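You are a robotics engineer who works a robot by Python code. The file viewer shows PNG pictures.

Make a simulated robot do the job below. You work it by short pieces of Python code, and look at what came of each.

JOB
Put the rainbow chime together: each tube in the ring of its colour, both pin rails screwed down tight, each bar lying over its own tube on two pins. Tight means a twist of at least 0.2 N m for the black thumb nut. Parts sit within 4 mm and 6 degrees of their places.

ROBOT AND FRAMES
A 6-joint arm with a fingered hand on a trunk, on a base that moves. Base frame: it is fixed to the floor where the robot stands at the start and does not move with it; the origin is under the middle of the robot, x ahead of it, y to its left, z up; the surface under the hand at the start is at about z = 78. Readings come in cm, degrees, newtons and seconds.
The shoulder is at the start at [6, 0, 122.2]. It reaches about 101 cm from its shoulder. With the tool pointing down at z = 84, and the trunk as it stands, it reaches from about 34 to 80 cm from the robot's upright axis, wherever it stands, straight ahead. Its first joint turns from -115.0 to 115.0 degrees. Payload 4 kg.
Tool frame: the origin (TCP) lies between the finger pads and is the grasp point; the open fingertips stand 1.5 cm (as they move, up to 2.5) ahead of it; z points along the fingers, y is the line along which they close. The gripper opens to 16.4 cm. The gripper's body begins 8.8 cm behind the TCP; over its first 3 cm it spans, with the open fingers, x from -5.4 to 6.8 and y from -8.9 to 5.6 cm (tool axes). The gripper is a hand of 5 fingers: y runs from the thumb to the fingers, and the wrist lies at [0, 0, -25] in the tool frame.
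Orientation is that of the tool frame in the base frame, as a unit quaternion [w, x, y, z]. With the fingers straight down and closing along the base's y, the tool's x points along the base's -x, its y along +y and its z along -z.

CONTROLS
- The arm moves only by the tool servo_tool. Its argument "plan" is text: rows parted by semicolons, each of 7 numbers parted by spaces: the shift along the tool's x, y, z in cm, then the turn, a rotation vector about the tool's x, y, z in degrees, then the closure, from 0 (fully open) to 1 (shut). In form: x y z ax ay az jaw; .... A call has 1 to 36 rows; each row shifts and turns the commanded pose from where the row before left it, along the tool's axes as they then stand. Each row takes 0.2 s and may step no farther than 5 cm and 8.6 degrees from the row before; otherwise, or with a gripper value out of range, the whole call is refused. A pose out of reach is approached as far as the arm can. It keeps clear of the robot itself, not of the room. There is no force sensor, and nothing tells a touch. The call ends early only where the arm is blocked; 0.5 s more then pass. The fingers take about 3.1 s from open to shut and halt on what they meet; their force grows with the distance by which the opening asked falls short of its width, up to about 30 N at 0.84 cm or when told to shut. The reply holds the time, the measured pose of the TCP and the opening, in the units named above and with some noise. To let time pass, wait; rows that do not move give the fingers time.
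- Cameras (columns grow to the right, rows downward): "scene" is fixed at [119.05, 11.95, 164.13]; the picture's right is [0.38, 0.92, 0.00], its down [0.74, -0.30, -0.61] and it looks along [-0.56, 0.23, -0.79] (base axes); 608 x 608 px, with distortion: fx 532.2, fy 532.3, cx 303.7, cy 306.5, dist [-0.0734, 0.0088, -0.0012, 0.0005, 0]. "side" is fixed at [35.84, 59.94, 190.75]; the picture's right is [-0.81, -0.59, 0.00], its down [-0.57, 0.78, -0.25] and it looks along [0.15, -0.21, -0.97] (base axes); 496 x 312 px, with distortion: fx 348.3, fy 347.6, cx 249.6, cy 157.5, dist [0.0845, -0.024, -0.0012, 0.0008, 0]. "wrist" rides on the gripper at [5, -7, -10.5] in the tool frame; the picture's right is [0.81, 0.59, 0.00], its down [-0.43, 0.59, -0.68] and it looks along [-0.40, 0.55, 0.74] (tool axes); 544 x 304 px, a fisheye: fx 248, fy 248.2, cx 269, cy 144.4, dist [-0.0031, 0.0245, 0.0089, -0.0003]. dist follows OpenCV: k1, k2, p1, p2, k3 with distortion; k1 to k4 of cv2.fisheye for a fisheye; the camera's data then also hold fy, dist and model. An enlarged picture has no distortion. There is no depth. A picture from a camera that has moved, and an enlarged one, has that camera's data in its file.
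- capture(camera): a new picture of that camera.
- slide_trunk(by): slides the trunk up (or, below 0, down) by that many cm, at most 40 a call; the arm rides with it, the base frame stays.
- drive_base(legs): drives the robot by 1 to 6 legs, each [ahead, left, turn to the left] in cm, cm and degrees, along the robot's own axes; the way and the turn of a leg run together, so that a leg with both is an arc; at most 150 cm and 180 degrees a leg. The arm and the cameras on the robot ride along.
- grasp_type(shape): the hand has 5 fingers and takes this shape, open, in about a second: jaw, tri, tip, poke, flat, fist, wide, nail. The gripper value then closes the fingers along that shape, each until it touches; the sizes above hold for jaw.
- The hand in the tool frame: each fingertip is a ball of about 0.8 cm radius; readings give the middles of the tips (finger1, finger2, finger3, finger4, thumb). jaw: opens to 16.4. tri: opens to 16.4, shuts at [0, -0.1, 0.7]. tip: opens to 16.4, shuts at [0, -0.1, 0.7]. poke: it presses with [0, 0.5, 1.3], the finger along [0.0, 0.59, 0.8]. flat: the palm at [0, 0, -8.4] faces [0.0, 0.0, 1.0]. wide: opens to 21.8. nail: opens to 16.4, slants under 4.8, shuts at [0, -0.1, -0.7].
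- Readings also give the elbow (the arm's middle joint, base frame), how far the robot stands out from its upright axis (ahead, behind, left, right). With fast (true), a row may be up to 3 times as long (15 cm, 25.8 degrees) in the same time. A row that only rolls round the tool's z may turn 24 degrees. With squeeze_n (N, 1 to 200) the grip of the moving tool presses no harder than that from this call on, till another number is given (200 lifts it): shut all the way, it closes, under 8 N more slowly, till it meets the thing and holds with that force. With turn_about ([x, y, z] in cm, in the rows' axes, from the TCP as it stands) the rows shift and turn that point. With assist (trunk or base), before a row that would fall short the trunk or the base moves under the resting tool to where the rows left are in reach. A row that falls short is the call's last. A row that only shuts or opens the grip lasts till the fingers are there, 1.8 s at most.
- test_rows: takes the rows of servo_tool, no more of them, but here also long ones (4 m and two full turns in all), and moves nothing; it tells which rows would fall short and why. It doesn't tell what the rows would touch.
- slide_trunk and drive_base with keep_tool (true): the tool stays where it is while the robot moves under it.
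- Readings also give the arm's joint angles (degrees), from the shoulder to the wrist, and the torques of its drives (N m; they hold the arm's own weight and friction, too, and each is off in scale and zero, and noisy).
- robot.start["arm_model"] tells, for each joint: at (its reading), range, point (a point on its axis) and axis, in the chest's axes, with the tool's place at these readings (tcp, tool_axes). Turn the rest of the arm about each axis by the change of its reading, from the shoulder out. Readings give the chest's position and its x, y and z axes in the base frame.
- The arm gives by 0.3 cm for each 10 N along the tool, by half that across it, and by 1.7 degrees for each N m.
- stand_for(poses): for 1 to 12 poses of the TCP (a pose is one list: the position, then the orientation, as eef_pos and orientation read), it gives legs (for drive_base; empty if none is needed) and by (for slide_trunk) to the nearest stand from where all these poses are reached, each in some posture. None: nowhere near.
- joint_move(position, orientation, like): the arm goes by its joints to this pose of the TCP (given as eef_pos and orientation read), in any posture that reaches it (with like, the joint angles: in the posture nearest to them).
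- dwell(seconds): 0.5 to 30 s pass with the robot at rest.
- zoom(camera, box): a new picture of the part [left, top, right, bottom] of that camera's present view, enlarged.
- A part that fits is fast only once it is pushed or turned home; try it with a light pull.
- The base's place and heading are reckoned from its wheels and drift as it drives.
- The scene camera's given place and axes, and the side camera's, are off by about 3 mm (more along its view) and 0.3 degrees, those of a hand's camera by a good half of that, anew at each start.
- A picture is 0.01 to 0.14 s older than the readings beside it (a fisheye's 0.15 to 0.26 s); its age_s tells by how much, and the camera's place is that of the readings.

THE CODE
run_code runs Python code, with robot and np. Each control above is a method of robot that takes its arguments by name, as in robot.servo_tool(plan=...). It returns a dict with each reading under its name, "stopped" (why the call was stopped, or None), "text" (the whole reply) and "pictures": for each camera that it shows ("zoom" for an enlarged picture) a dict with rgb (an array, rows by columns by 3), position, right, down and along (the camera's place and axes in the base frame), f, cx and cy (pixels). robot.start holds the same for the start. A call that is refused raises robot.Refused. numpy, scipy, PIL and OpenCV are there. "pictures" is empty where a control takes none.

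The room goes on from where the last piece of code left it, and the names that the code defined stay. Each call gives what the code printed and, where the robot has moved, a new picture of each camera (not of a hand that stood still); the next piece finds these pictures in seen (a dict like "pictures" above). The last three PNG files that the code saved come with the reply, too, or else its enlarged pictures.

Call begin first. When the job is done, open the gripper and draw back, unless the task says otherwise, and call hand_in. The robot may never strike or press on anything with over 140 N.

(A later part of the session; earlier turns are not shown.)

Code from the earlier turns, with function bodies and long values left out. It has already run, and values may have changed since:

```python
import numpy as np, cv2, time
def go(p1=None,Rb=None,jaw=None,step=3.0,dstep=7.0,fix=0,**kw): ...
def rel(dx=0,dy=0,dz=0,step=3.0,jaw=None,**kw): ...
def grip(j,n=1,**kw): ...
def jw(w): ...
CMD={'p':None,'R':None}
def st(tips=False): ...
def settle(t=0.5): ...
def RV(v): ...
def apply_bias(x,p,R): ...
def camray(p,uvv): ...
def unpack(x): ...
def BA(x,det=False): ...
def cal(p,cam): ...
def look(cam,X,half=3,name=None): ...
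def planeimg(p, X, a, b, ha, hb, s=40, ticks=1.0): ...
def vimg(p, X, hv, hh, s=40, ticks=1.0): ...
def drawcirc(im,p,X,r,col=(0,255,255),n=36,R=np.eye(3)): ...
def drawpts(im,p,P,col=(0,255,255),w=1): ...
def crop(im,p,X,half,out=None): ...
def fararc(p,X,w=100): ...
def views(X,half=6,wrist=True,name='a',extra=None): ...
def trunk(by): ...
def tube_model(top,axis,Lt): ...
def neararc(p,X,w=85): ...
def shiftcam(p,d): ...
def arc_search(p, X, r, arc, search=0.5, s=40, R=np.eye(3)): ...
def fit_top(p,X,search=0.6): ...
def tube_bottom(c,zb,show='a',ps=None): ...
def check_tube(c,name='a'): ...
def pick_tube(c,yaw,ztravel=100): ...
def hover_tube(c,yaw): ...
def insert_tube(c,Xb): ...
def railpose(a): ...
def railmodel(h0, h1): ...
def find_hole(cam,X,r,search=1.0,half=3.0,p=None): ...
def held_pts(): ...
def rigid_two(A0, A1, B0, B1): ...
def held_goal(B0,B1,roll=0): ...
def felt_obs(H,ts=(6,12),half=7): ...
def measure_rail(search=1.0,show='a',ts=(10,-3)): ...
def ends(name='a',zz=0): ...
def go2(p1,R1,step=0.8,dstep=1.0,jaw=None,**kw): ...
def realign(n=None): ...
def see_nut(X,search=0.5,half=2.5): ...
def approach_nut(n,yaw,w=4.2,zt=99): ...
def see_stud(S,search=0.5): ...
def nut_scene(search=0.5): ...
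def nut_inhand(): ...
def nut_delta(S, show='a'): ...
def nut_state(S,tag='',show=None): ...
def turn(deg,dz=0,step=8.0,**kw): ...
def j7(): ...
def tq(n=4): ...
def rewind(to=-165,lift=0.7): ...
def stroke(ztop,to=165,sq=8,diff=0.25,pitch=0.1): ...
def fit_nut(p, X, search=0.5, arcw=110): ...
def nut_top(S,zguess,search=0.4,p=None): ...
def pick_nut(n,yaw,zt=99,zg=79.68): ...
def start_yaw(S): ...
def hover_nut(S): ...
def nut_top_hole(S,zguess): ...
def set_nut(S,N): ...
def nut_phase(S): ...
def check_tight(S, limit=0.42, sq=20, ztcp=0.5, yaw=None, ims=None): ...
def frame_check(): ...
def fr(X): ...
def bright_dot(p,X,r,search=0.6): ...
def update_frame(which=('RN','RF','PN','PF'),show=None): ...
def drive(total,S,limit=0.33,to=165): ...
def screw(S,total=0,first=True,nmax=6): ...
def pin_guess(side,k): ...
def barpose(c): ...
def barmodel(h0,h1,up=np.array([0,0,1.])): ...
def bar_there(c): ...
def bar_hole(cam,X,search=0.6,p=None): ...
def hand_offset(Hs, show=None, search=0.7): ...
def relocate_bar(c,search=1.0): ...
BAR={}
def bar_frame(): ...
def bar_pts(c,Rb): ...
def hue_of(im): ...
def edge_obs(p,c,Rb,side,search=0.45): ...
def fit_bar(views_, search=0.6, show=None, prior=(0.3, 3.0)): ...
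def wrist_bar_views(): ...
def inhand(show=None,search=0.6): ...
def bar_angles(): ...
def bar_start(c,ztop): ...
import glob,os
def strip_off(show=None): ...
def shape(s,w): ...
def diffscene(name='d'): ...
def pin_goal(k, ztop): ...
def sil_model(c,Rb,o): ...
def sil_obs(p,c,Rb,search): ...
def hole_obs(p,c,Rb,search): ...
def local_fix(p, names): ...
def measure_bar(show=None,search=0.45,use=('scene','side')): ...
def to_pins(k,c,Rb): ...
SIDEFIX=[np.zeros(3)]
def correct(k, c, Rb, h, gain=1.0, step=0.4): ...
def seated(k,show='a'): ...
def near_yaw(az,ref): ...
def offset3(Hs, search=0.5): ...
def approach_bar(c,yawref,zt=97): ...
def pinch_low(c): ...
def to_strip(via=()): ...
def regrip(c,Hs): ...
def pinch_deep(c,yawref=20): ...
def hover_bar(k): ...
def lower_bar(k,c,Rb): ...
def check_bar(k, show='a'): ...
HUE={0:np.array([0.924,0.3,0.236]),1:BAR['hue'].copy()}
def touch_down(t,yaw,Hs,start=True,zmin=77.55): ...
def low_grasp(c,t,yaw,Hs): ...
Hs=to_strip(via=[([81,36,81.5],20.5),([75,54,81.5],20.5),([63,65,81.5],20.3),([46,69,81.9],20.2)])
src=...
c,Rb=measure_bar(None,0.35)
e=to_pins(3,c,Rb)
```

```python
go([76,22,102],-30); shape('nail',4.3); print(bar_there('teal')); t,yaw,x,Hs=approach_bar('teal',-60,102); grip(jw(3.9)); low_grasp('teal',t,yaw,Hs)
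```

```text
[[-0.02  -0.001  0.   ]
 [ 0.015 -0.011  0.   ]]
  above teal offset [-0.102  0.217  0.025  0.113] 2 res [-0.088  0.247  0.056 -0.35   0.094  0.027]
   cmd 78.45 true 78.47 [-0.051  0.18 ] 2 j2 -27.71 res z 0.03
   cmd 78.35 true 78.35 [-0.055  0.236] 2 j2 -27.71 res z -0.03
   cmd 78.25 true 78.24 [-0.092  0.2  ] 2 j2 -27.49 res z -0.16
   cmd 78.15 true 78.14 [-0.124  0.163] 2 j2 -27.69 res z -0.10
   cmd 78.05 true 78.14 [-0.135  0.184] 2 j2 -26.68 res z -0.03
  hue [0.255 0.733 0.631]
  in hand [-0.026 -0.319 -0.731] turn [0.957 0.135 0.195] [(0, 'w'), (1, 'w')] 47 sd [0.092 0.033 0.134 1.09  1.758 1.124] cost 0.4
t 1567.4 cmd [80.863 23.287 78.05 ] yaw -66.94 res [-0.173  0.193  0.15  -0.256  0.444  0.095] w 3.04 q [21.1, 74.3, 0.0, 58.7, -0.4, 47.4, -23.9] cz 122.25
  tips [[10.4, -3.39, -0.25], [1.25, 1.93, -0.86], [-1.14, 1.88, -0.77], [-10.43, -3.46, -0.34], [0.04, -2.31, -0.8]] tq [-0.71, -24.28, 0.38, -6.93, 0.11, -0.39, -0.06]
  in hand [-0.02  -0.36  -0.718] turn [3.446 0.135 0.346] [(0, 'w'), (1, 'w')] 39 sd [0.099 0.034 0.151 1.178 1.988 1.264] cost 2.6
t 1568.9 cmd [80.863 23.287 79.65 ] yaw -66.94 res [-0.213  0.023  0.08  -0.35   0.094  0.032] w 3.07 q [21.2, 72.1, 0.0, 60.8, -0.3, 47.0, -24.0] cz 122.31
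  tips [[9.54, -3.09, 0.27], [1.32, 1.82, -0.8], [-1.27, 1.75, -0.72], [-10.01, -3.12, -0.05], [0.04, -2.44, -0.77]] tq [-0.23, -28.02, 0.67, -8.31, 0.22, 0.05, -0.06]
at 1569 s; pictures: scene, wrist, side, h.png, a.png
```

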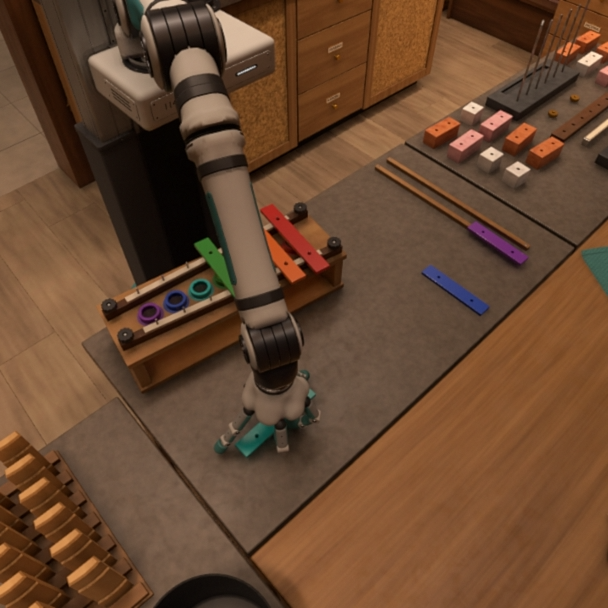

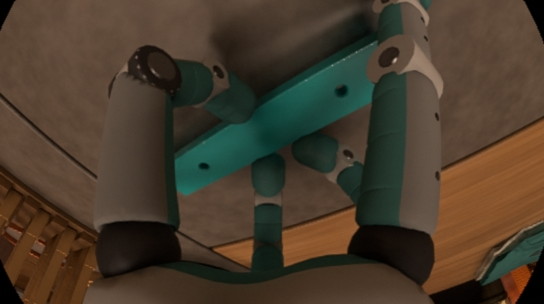

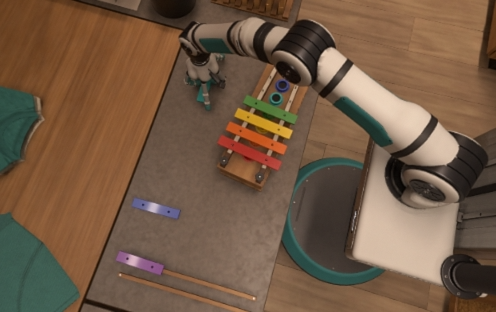

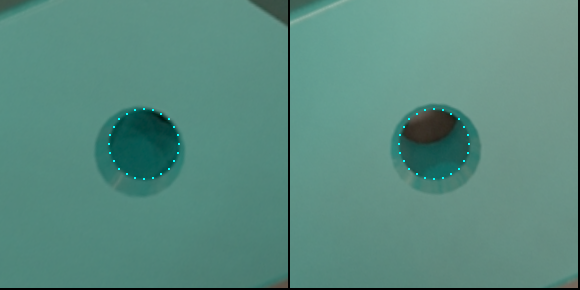

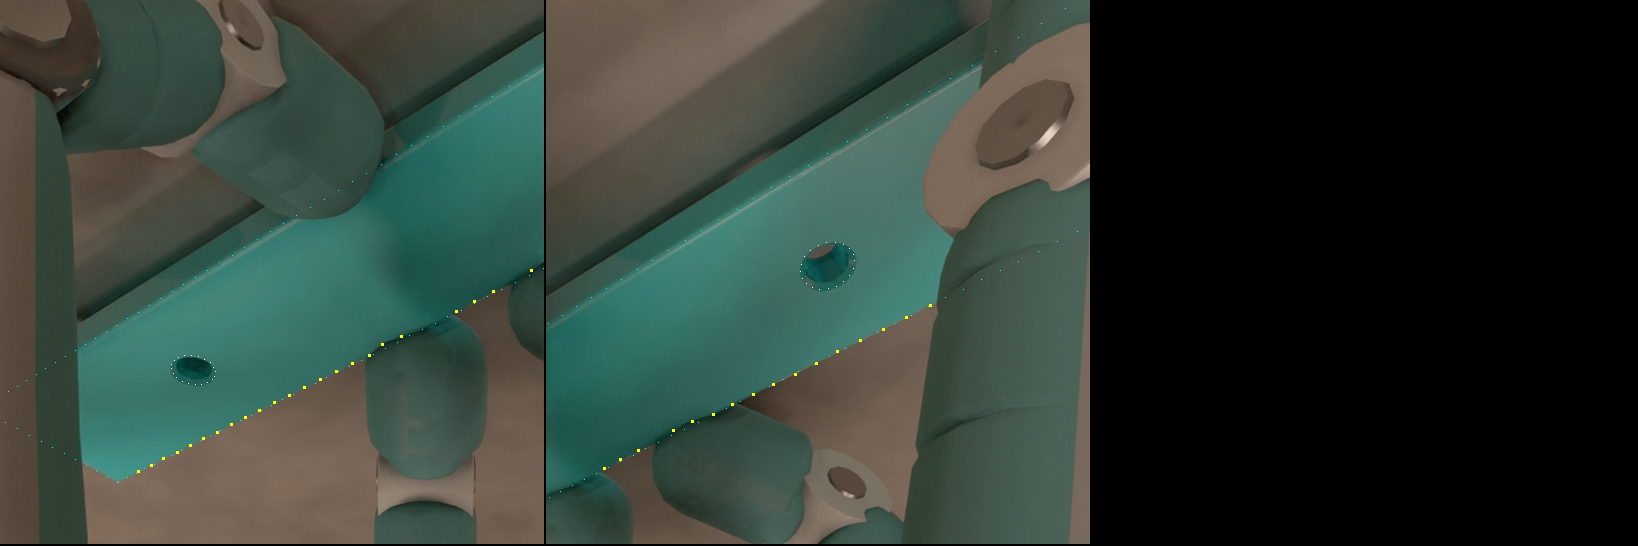

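```python
go([CMD['p'][0],CMD['p'][1],81.5],step=0.8)
Hs=to_strip(via=[([81,38,81.5],-25),([75,54,81.5],20.2),([63,65,81.5],20.2),([46,69,81.9],20.2)]); regrip('teal',Hs); HUE[4]=BAR['hue'].copy(); st(True)
c,Rb=hover_bar(4); os.remove('b.png') if os.path.exists('b.png') else None
```

```text
in hand [-0.009 -0.452 -0.691] turn [ 5.056 -1.606 -0.168] [(0, 'w'), (1, 'w')] 42 sd [0.058 0.077 0.138 1.204 1.757 1.165] cost 1.9
  in hand [-0.023 -0.394 -0.682] turn [ 6.24  -1.518  0.067] [(0, 'w'), (1, 'w')] 42 sd [0.032 0.092 0.138 1.679 1.248 1.153] cost 2.6
  in hand [-0.031 -0.386 -0.676] turn [ 6.381 -1.53   0.168] [(0, 'w'), (1, 'w')] 39 sd [0.032 0.089 0.133 1.588 1.235 1.102] cost 1.6
  in hand [-0.034 -0.386 -0.678] turn [ 6.556 -1.472  0.112] [(0, 'w'), (1, 'w')] 41 sd [0.032 0.09  0.133 1.585 1.232 1.1  ] cost 2.9
  in hand [-0.014 -0.362 -0.636] turn [ 7.371 -1.744 -0.595] [(0, 'w'), (1, 'w')] 24 sd [0.032 0.092 0.14  1.675 1.27  1.14 ] cost 1.8
  in hand [-0.032 -0.384 -0.585] turn [ 6.783 -0.713  0.029] [(0, 'w'), (1, 'w')] 37 sd [0.032 0.095 0.142 1.641 1.277 1.134] cost 2.2
t 1587.7 cmd [37.424 75.258 79.524] yaw 20.20 res [-0.074  0.222  0.126 -0.193  0.431 -0.051] w 3.1 q [-44.6, 58.3, 0.0, 91.1, 0.7, 30.7, -46.0] cz 122.3
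  tips [[9.54, -3.09, 0.27], [1.26, 1.77, -0.84], [-1.45, 1.86, -0.7], [-10.01, -3.12, -0.05], [0.05, -2.41, -0.71]] tq [-0.29, -24.09, 0.63, -6.1, 0.18, 0.04, -0.08]
  in hand [-0.025 -0.399 -0.517] turn [ 1.931  0.285 -0.22 ] [(0, 'w'), (1, 'w')] 49 sd [0.032 0.106 0.167 2.239 1.322 1.228] cost 1.1
  on the strip [(array([-0.097, -0.037,  0.   ]), 0.96), (array([-0.129,  0.046,  0.   ]), 1.29)]
  off the strip line 0.00 yaw 19.8
  offset [-0.187  0.046  0.186  0.069] 2
  offset [-0.187  0.036  0.186  0.07 ] 2
  hue [0.216 0.729 0.65 ]
  in hand [ 0.056 -0.286  0.164] turn [ 0.782 -0.37   0.302] [(0, 'w'), (1, 'w')] 51 sd [0.032 0.088 0.138 1.782 1.222 1.101] cost 0.8
t 1605.2 cmd [37.608 75.292 80.194] yaw 19.81 res [-0.128  0.168 -0.044 -0.059  0.339  0.229] w 2.97 q [-44.4, 57.6, 0.0, 91.4, 0.6, 31.1, -46.1] cz 122.3
  tips [[8.93, -2.91, 0.53], [1.32, 1.83, 0.65], [-1.32, 1.8, 0.63], [-9.03, -2.98, 0.45], [-0.02, -2.2, 0.7]] tq [-0.33, -24.86, 0.73, -6.43, 0.24, 0.06, -0.07]
  in hand [ 0.068 -0.302  0.098] turn [-0.241 -0.418  0.132] [(0, 'w'), (1, 'w')] 47 sd [0.031 0.088 0.137 1.839 1.224 1.068] cost 0.4
t 1607.1 cmd [37.608 75.292 81.794] yaw 19.81 res [-0.158  0.208 -0.034 -0.192  0.432  0.342] w 3.02 q [-44.4, 55.4, 0.0, 92.6, 0.6, 32.1, -46.1] cz 122.3
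  tips [[8.93, -2.91, 0.53], [1.32, 1.83, 0.65], [-1.43, 1.73, 0.5], [-9.03, -2.98, 0.45], [-0.03, -2.21, 0.7]] tq [-0.24, -24.48, 0.68, -6.33, 0.16, -0.03, -0.04]
  in hand [ 0.038 -0.338  0.113] turn [0.144 0.765 0.469] [(0, 'w'), (1, 'w')] 49 sd [0.028 0.092 0.14  1.728 1.313 1.094] cost 0.6
   RN [-0.002 -0.002]
   RF [0.004 0.013]
   PN [-0.005 -0.014]
   PF [0.004 0.004]
frame turned -0.59, middle moved [-0.122 -0.044 -0.   ] misfit 0.014103183013769893
t 1616.9 cmd [55.292 18.652 94.013] yaw 12.26 res [ 0.018  0.208 -0.133 -0.347  0.382 -0.205] w 2.96 q [28.1, 25.7, 0.0, 125.3, 0.0, 28.6, -110.2] cz 122.44
  tips [[8.93, -2.91, 0.53], [1.44, 1.77, 0.76], [-1.43, 1.73, 0.5], [-9.03, -2.98, 0.45], [-0.03, -2.21, 0.7]] tq [0.07, -17.08, 0.49, -6.13, 0.19, -0.02, -0.03]
  seen [('sc', 26, []), ('sc', 27, []), ('si', 34, [1]), ('si', 22, [1]), ('w', 32, [0]), ('w', 23, [1])] cost 10.2 sd [0.01 0.01 0.03 0.02 0.02 0.05]
  in hand [ 0.036 -0.322  0.131] [-1.035 -0.553  0.433] hand off [-0.148  0.175 -0.194  0.039 -0.066  0.09 ] res [ 0.018  0.208 -0.133 -0.347  0.382 -0.205]
  mouths against the pin tips: far [-0.165  0.212  1.164] near [-0.1    0.206  0.946] roll -1.1
  seen [('sc', 25, []), ('sc', 25, []), ('si', 35, [1]), ('si', 23, [1]), ('w', 32, [0]), ('w', 24, [1])] cost 8.3 sd [0.01 0.01 0.03 0.02 0.02 0.05]
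  in hand [ 0.045 -0.327  0.121] [-0.566 -0.556  0.398] hand off [-0.135  0.165 -0.215  0.016 -0.022  0.059] res [-0.127  0.172 -0.148 -0.059  0.064 -0.081]
  mouths against the pin tips: far [-0.023 -0.029  0.386] near [ 0.036 -0.017  0.392] roll -0.6
at 1618 s; pictures: scene, wrist, side, a.png
```

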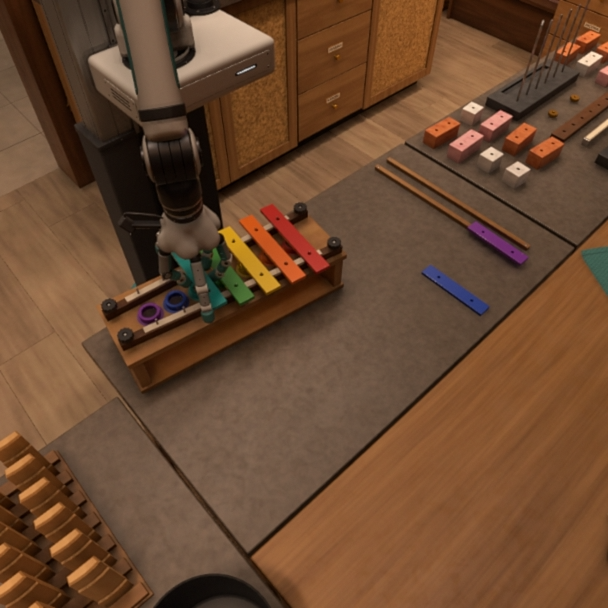

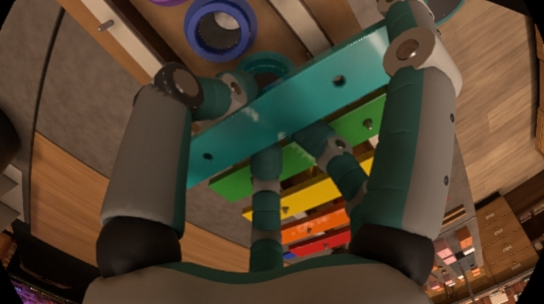

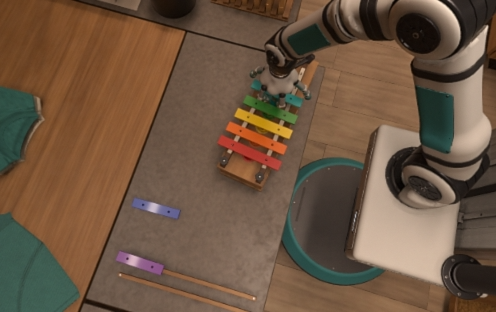

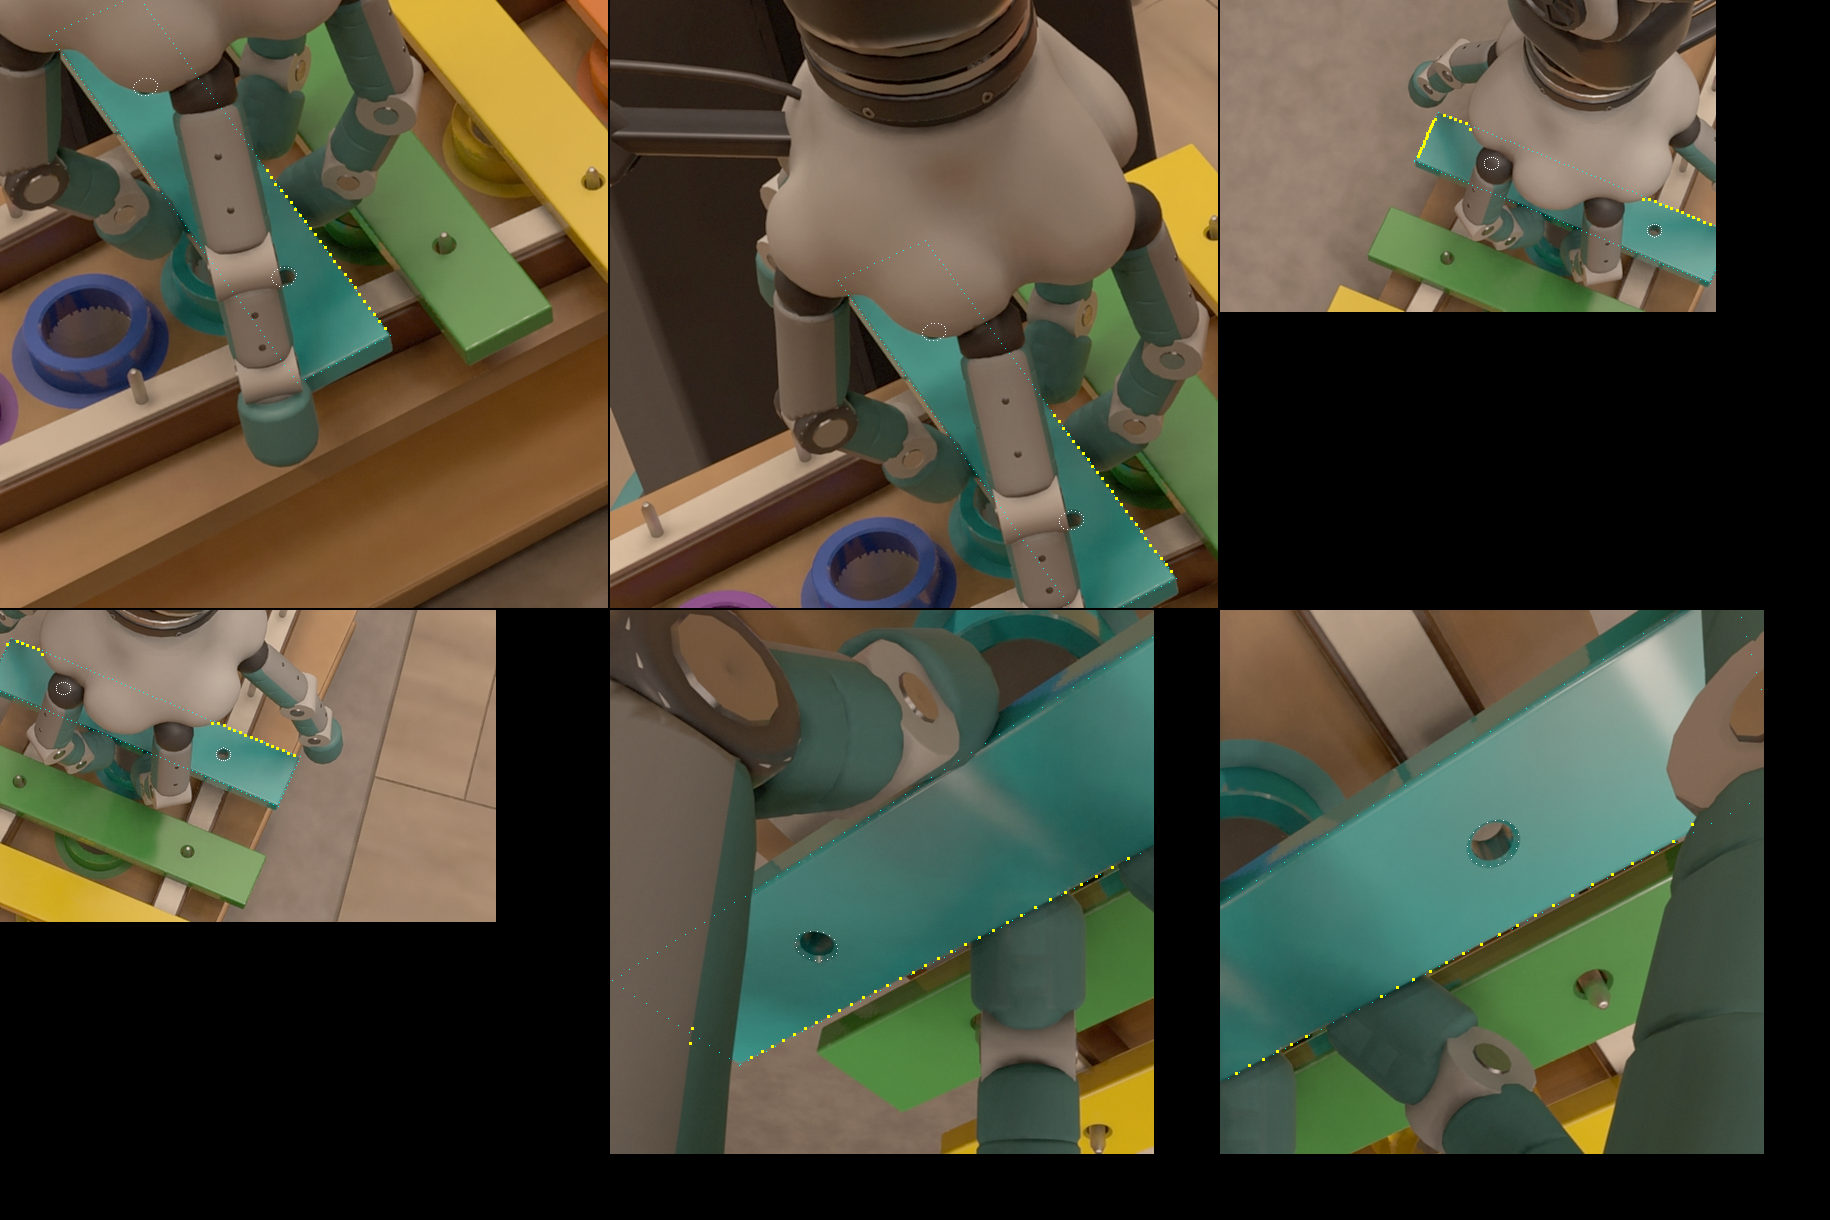

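```python
lower_bar(4,c,Rb); go([CMD['p'][0],CMD['p'][1],101]); go([55,58,102],20); settle(); check_bar(4); os.remove('b.png') if os.path.exists('b.png') else None
```

```text
seen [('sc', 26, []), ('sc', 25, []), ('si', 36, [1]), ('si', 27, [1]), ('w', 30, [0]), ('w', 27, [1])] cost 17.4 sd [0.02 0.01 0.03 0.02 0.03 0.06]
  in hand [ 0.003 -0.239  0.189] [0.987 2.176 0.571] hand off [-0.134  0.196 -0.1    0.043 -0.088  0.196] res [-0.05   0.159 -0.169 -0.068  0.106 -0.075]
  mouths against the pin tips: far [-0.04   0.086 -0.66 ] near [ 0.026  0.108 -0.244] roll 1.0
t 1621.4 cmd [55.44  18.471 92.469] yaw 12.14 res [-0.05   0.159 -0.169 -0.068  0.106 -0.075] w 2.76 q [28.1, 28.4, 0.0, 123.9, -0.7, 28.3, -109.6] cz 122.44
  tips [[8.93, -2.91, 0.53], [1.05, 1.75, 0.57], [-1.1, 1.66, 0.67], [-9.03, -2.98, 0.45], [0.01, -2.09, 0.59]] tq [0.49, -17.0, 0.53, -6.15, 0.21, 0.01, -0.11]
Traceback (most recent call last):
  File "code138", line 1, in <module>
    lower_bar(4,c,Rb); go([CMD['p'][0],CMD['p'][1],101]); go([55,58,102],20); settle(); check_bar(4); os.remove('b.png') if os.path.exists('b.png') else None
    ~~~~~~~~~^^^^^^^^
RuntimeError: not on both pins
at 1621 s; pictures: scene, wrist, side, b.png
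```

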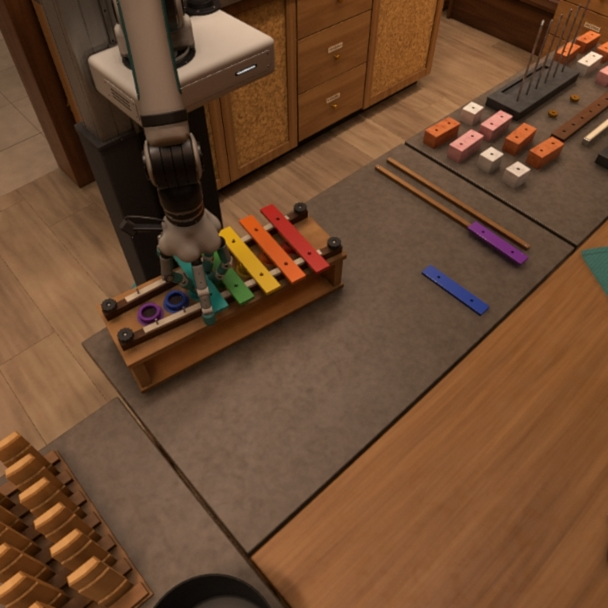

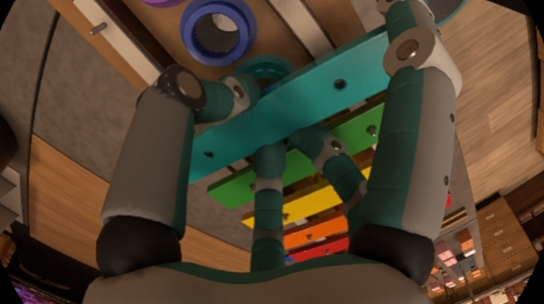

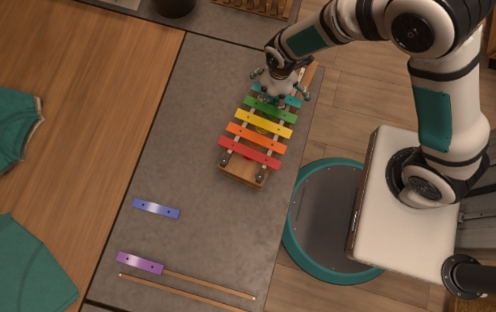

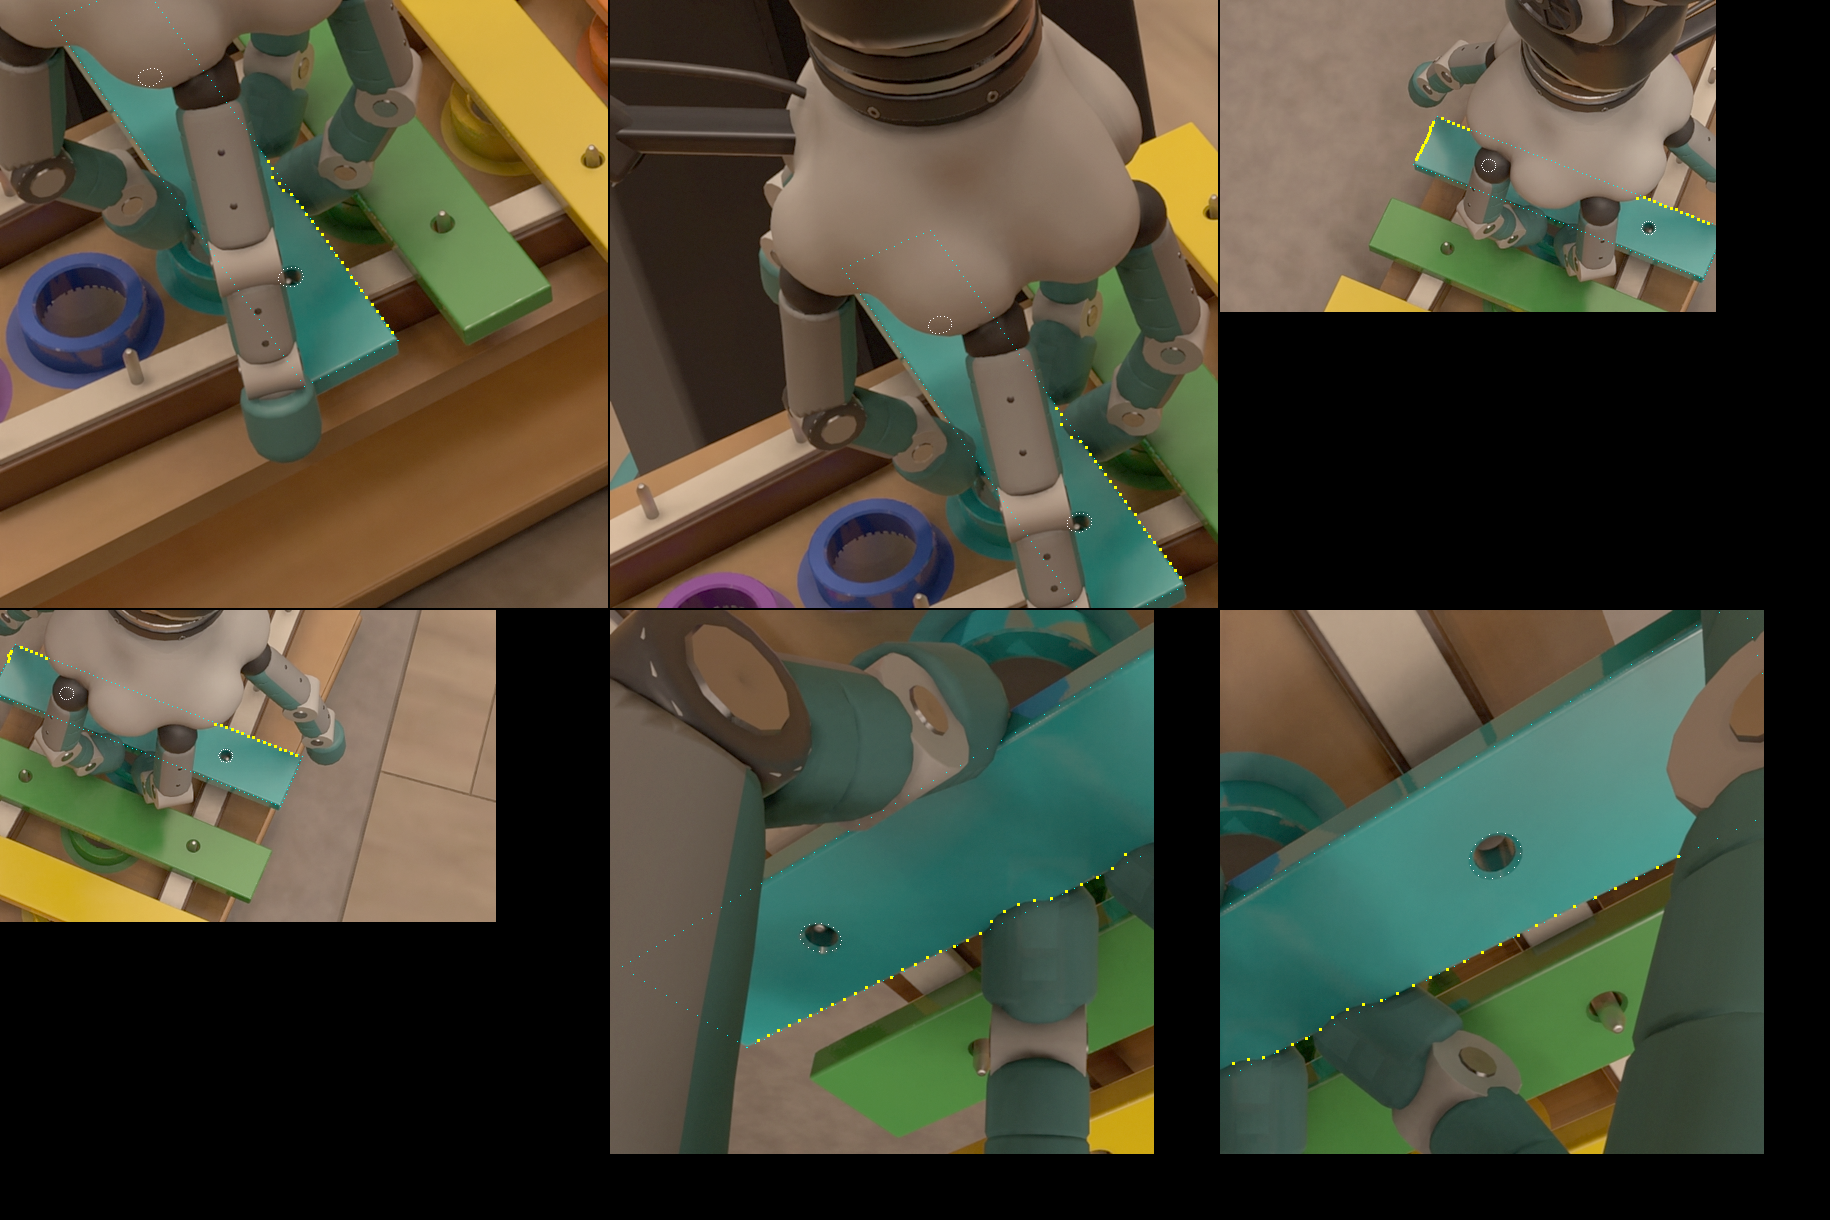

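```python
rel(0,-0.1,0); rel(dz=-0.3,step=0.1); settle(); c,Rb=measure_bar('b',0.35); e=to_pins(4,c,Rb); st(True)
```

```text
seen [('sc', 22, [0]), ('sc', 20, [0]), ('si', 36, [1]), ('si', 28, [1]), ('w', 27, [0]), ('w', 25, [1])] cost 24.4 sd [0.02 0.01 0.03 0.02 0.03 0.05]
  in hand [ 0.025 -0.265  0.316] [ 1.44   1.771 -0.668] hand off [-0.132  0.215 -0.095 -0.013 -0.011 -0.006] res [-0.02   0.079 -0.069 -0.068  0.106 -0.075]
  mouths against the pin tips: far [-0.068  0.048 -1.058] near [ 0.031 -0.089 -0.69 ] roll 1.4
t 1623.2 cmd [55.44  18.371 92.169] yaw 12.14 res [-0.02   0.079 -0.069 -0.068  0.106 -0.075] w 2.81 q [28.3, 28.9, 0.0, 123.8, -0.7, 27.9, -109.8] cz 122.44
  tips [[8.93, -2.91, 0.53], [1.37, 1.48, 0.62], [-1.35, 1.63, 0.51], [-9.03, -2.98, 0.45], [-0.05, -1.94, 0.5]] tq [-0.37, -17.89, 0.45, -5.8, 0.13, -0.05, -0.1]
at 1623 s; pictures: scene, wrist, side, b.png
```

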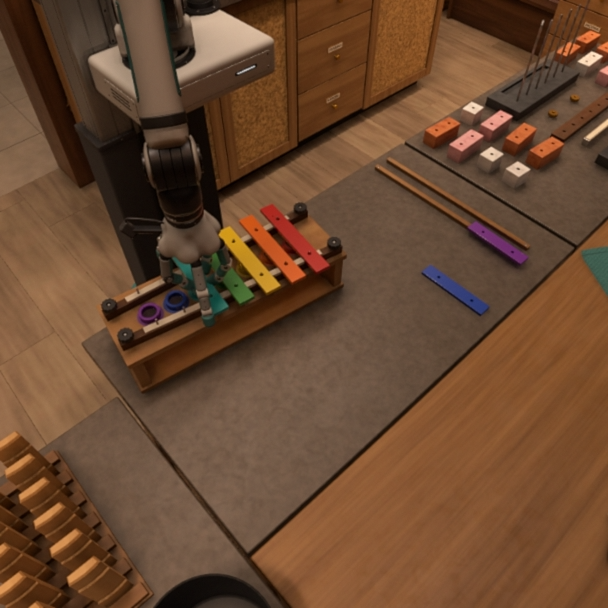

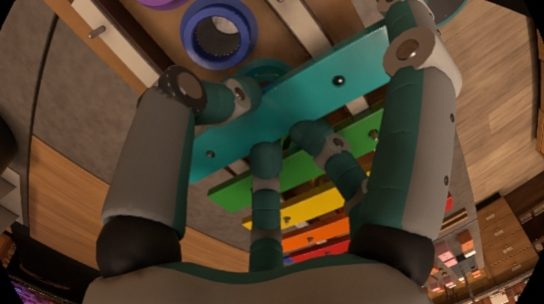

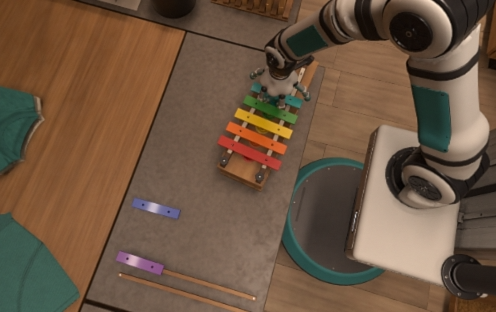

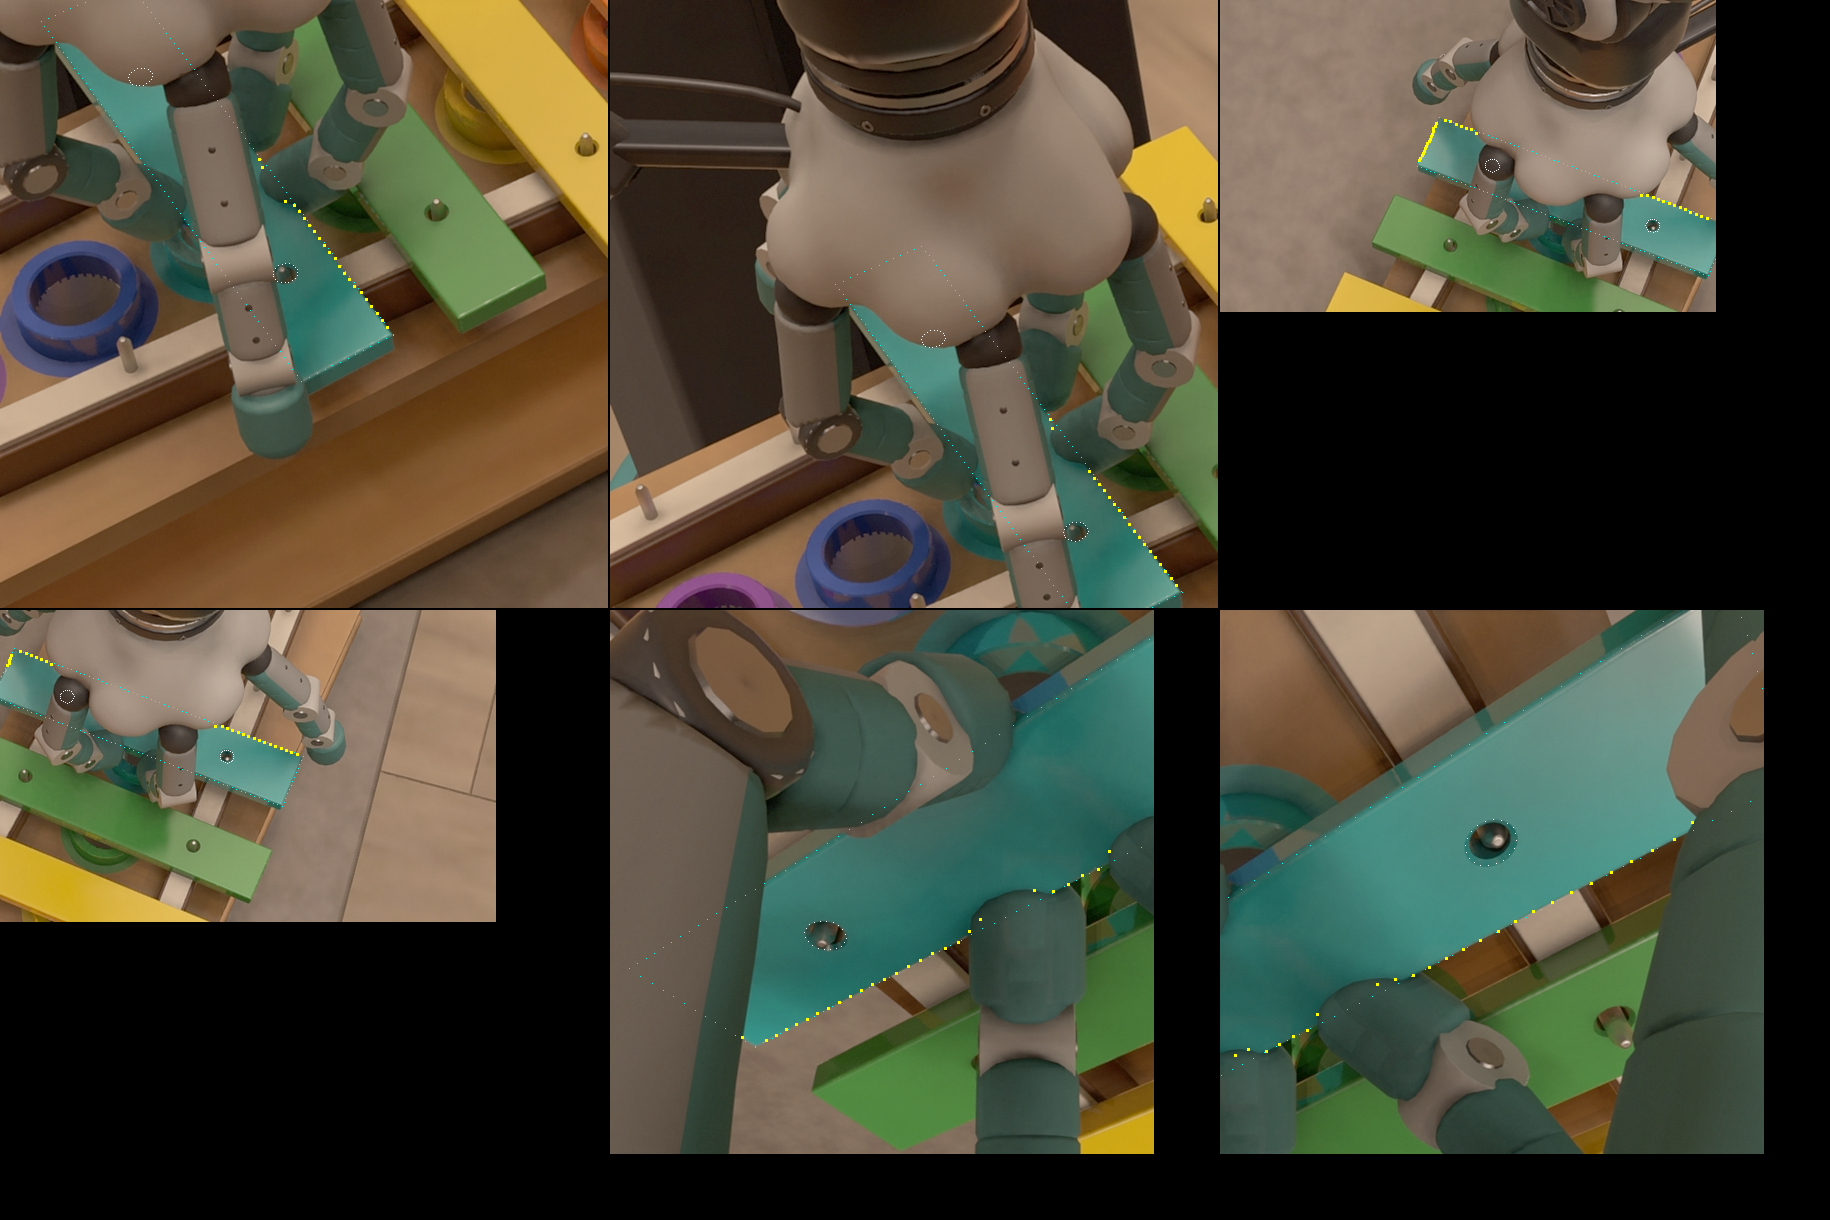

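```python
grip(jw(3.8)); settle(); st(True); rel(dz=1.5,step=0.5); rel(dz=6,step=2); go([CMD['p'][0],CMD['p'][1],101]); go([55,58,102],20); settle(); check_bar(4)
```

```text
t 1625.4 cmd [55.44  18.371 92.169] yaw 12.14 res [ 0.17   0.089 -0.069 -0.068  0.106 -0.075] w 3.68 q [28.4, 29.1, 0.0, 123.6, -0.7, 27.9, -109.8] cz 122.44
  tips [[11.27, -3.65, -0.94], [1.61, 2.23, 0.65], [-1.5, 2.17, 0.69], [-11.22, -3.62, -1.1], [0.03, -2.66, 0.64]] tq [-0.04, -17.28, 0.65, -5.59, 0.16, 0.01, -0.09]
   teal lies off its place by [ 0.025 -0.076 -0.056] turned [ 0.072  0.007 -0.064] [60, 69, 67, 59]
at 1633 s; pictures: scene, wrist, side, a.png
```

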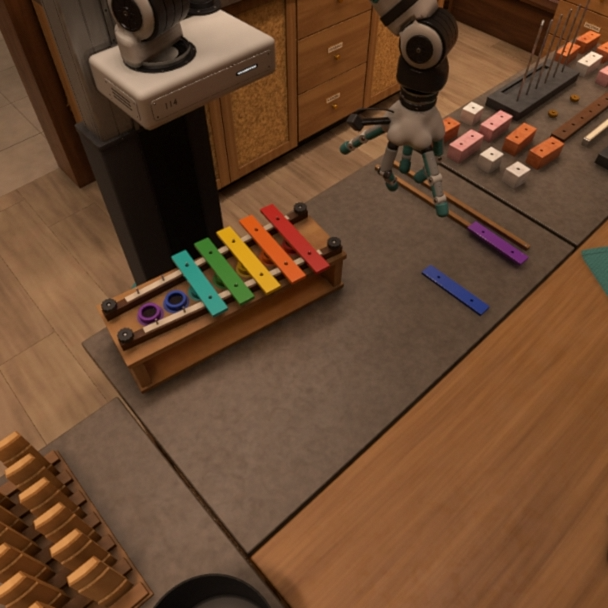

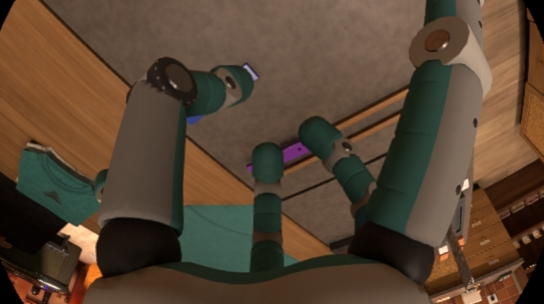

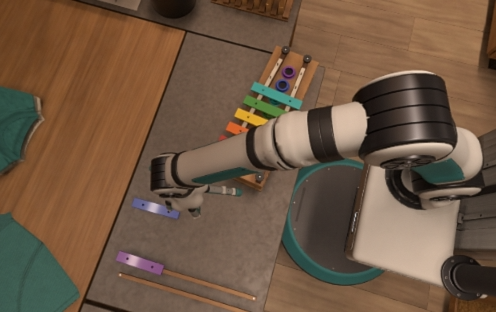

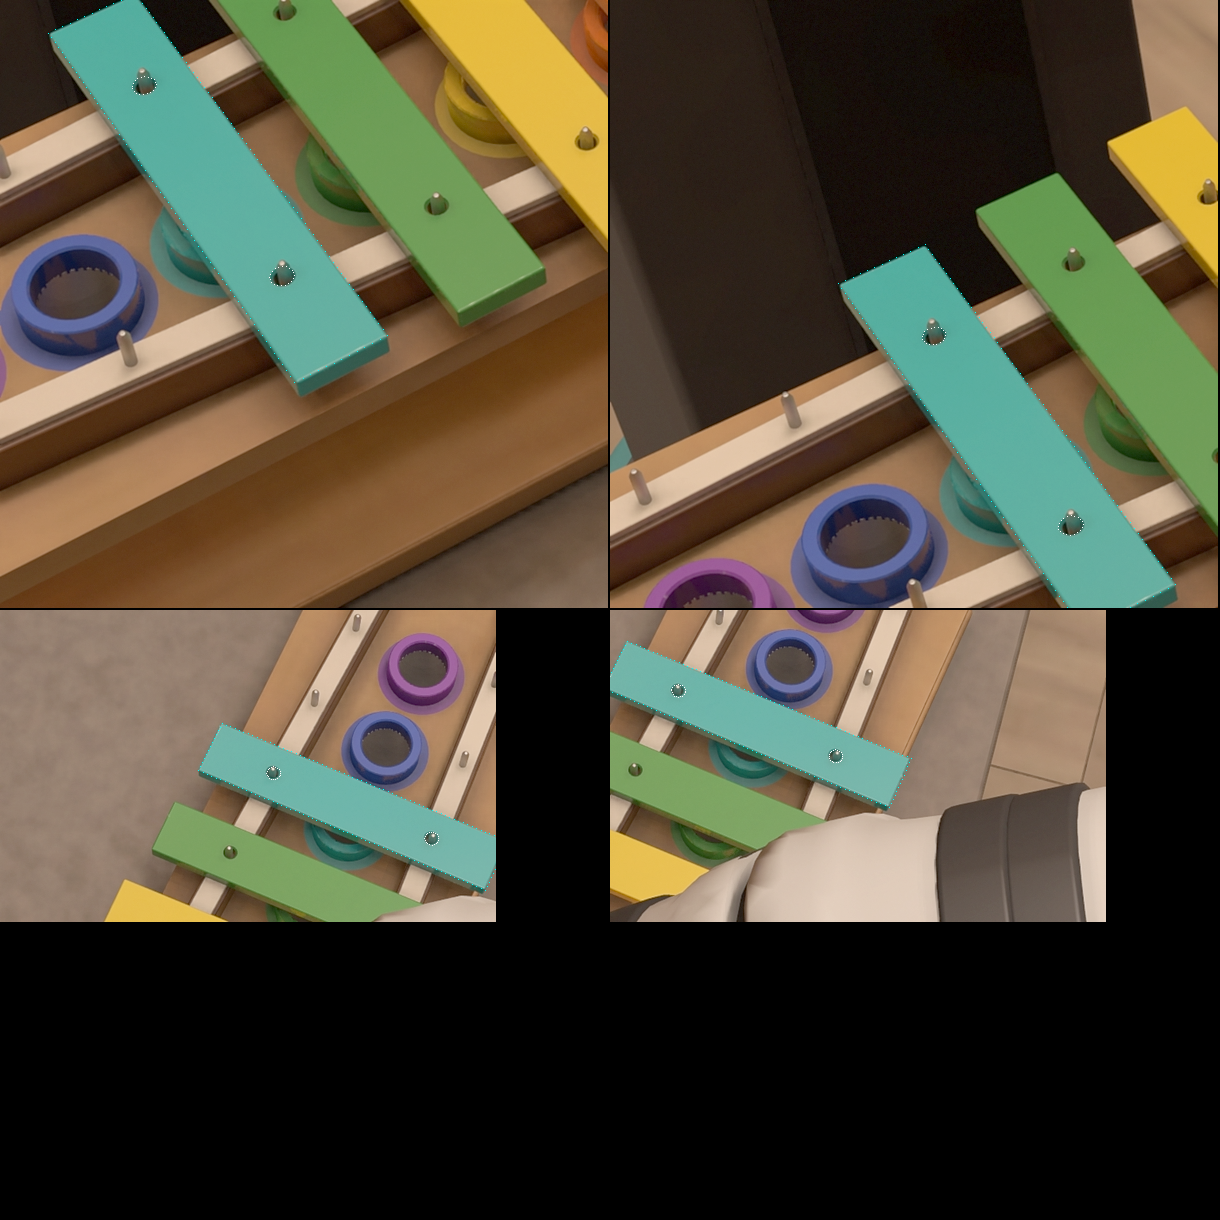

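```python
shape('nail',4.3); print(bar_there('blue')); t,yaw,x,Hs=approach_bar('blue',20,95); grip(jw(3.9)); low_grasp('blue',t,yaw,Hs)
```

```text
[[ 0.022 -0.016  0.   ]
 [ 0.026 -0.02   0.   ]]
  above blue offset [-0.19  -0.011 -0.091 -0.112] 2 res [-0.059  0.114 -0.109 -0.041  0.225 -0.014]
   cmd 78.45 true 78.47 [-0.185  0.076] 2 j2 -27.94 res z -0.09
   cmd 78.35 true 78.43 [-0.158  0.097] 2 j2 -28.19 res z -0.03
   cmd 78.25 true 78.26 [-0.143  0.052] 2 j2 -27.82 res z -0.17
   cmd 78.15 true 78.15 [-0.114  0.081] 2 j2 -27.74 res z -0.07
   cmd 78.05 true 78.14 [-0.192  0.078] 2 j2 -27.32 res z -0.08
   cmd 77.95 true 78.13 [-0.167  0.092] 2 j2 -26.53 res z 0.00
  hue [0.294 0.406 0.865]
  in hand [ 0.013 -0.337 -0.79 ] turn [ 0.792 -0.22   0.09 ] [(0, 'w'), (1, 'w')] 48 sd [0.029 0.095 0.135 1.757 1.143 1.145] cost 1.1
t 1658.3 cmd [66.59  67.788 77.95 ] yaw 20.81 res [ 0.08   0.192  0.16  -0.359  0.051 -0.307] w 3.13 q [-19.1, 76.5, 0.0, 54.3, -0.2, 49.3, -71.3] cz 122.3
  tips [[10.6, -3.31, -0.45], [1.28, 1.95, -0.82], [-1.23, 1.85, -0.79], [-10.55, -3.37, -0.52], [0.07, -2.29, -0.82]] tq [-0.57, -24.83, 0.59, -6.04, 0.34, -0.29, 0.01]
  in hand [ 0.056 -0.328 -0.742] turn [ 2.923 -1.001 -0.45 ] [(0, 'w'), (1, 'w')] 45 sd [0.03  0.1   0.15  1.969 1.248 1.276] cost 4.1
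t 1659.8 cmd [66.59  67.788 79.55 ] yaw 20.81 res [-0.01   0.182 -0.02   0.051  0.359 -0.307] w 3.1 q [-19.0, 74.4, 0.0, 56.4, 0.3, 49.2, -71.7] cz 122.3
  tips [[9.26, -3.08, 0.34], [1.28, 1.95, -0.82], [-1.23, 1.85, -0.79], [-9.22, -2.99, 0.38], [0.07, -2.29, -0.82]] tq [-0.13, -28.59, 0.79, -8.38, 0.17, 0.03, -0.08]
at 1660 s; pictures: scene, wrist, side, h.png, a.png
```

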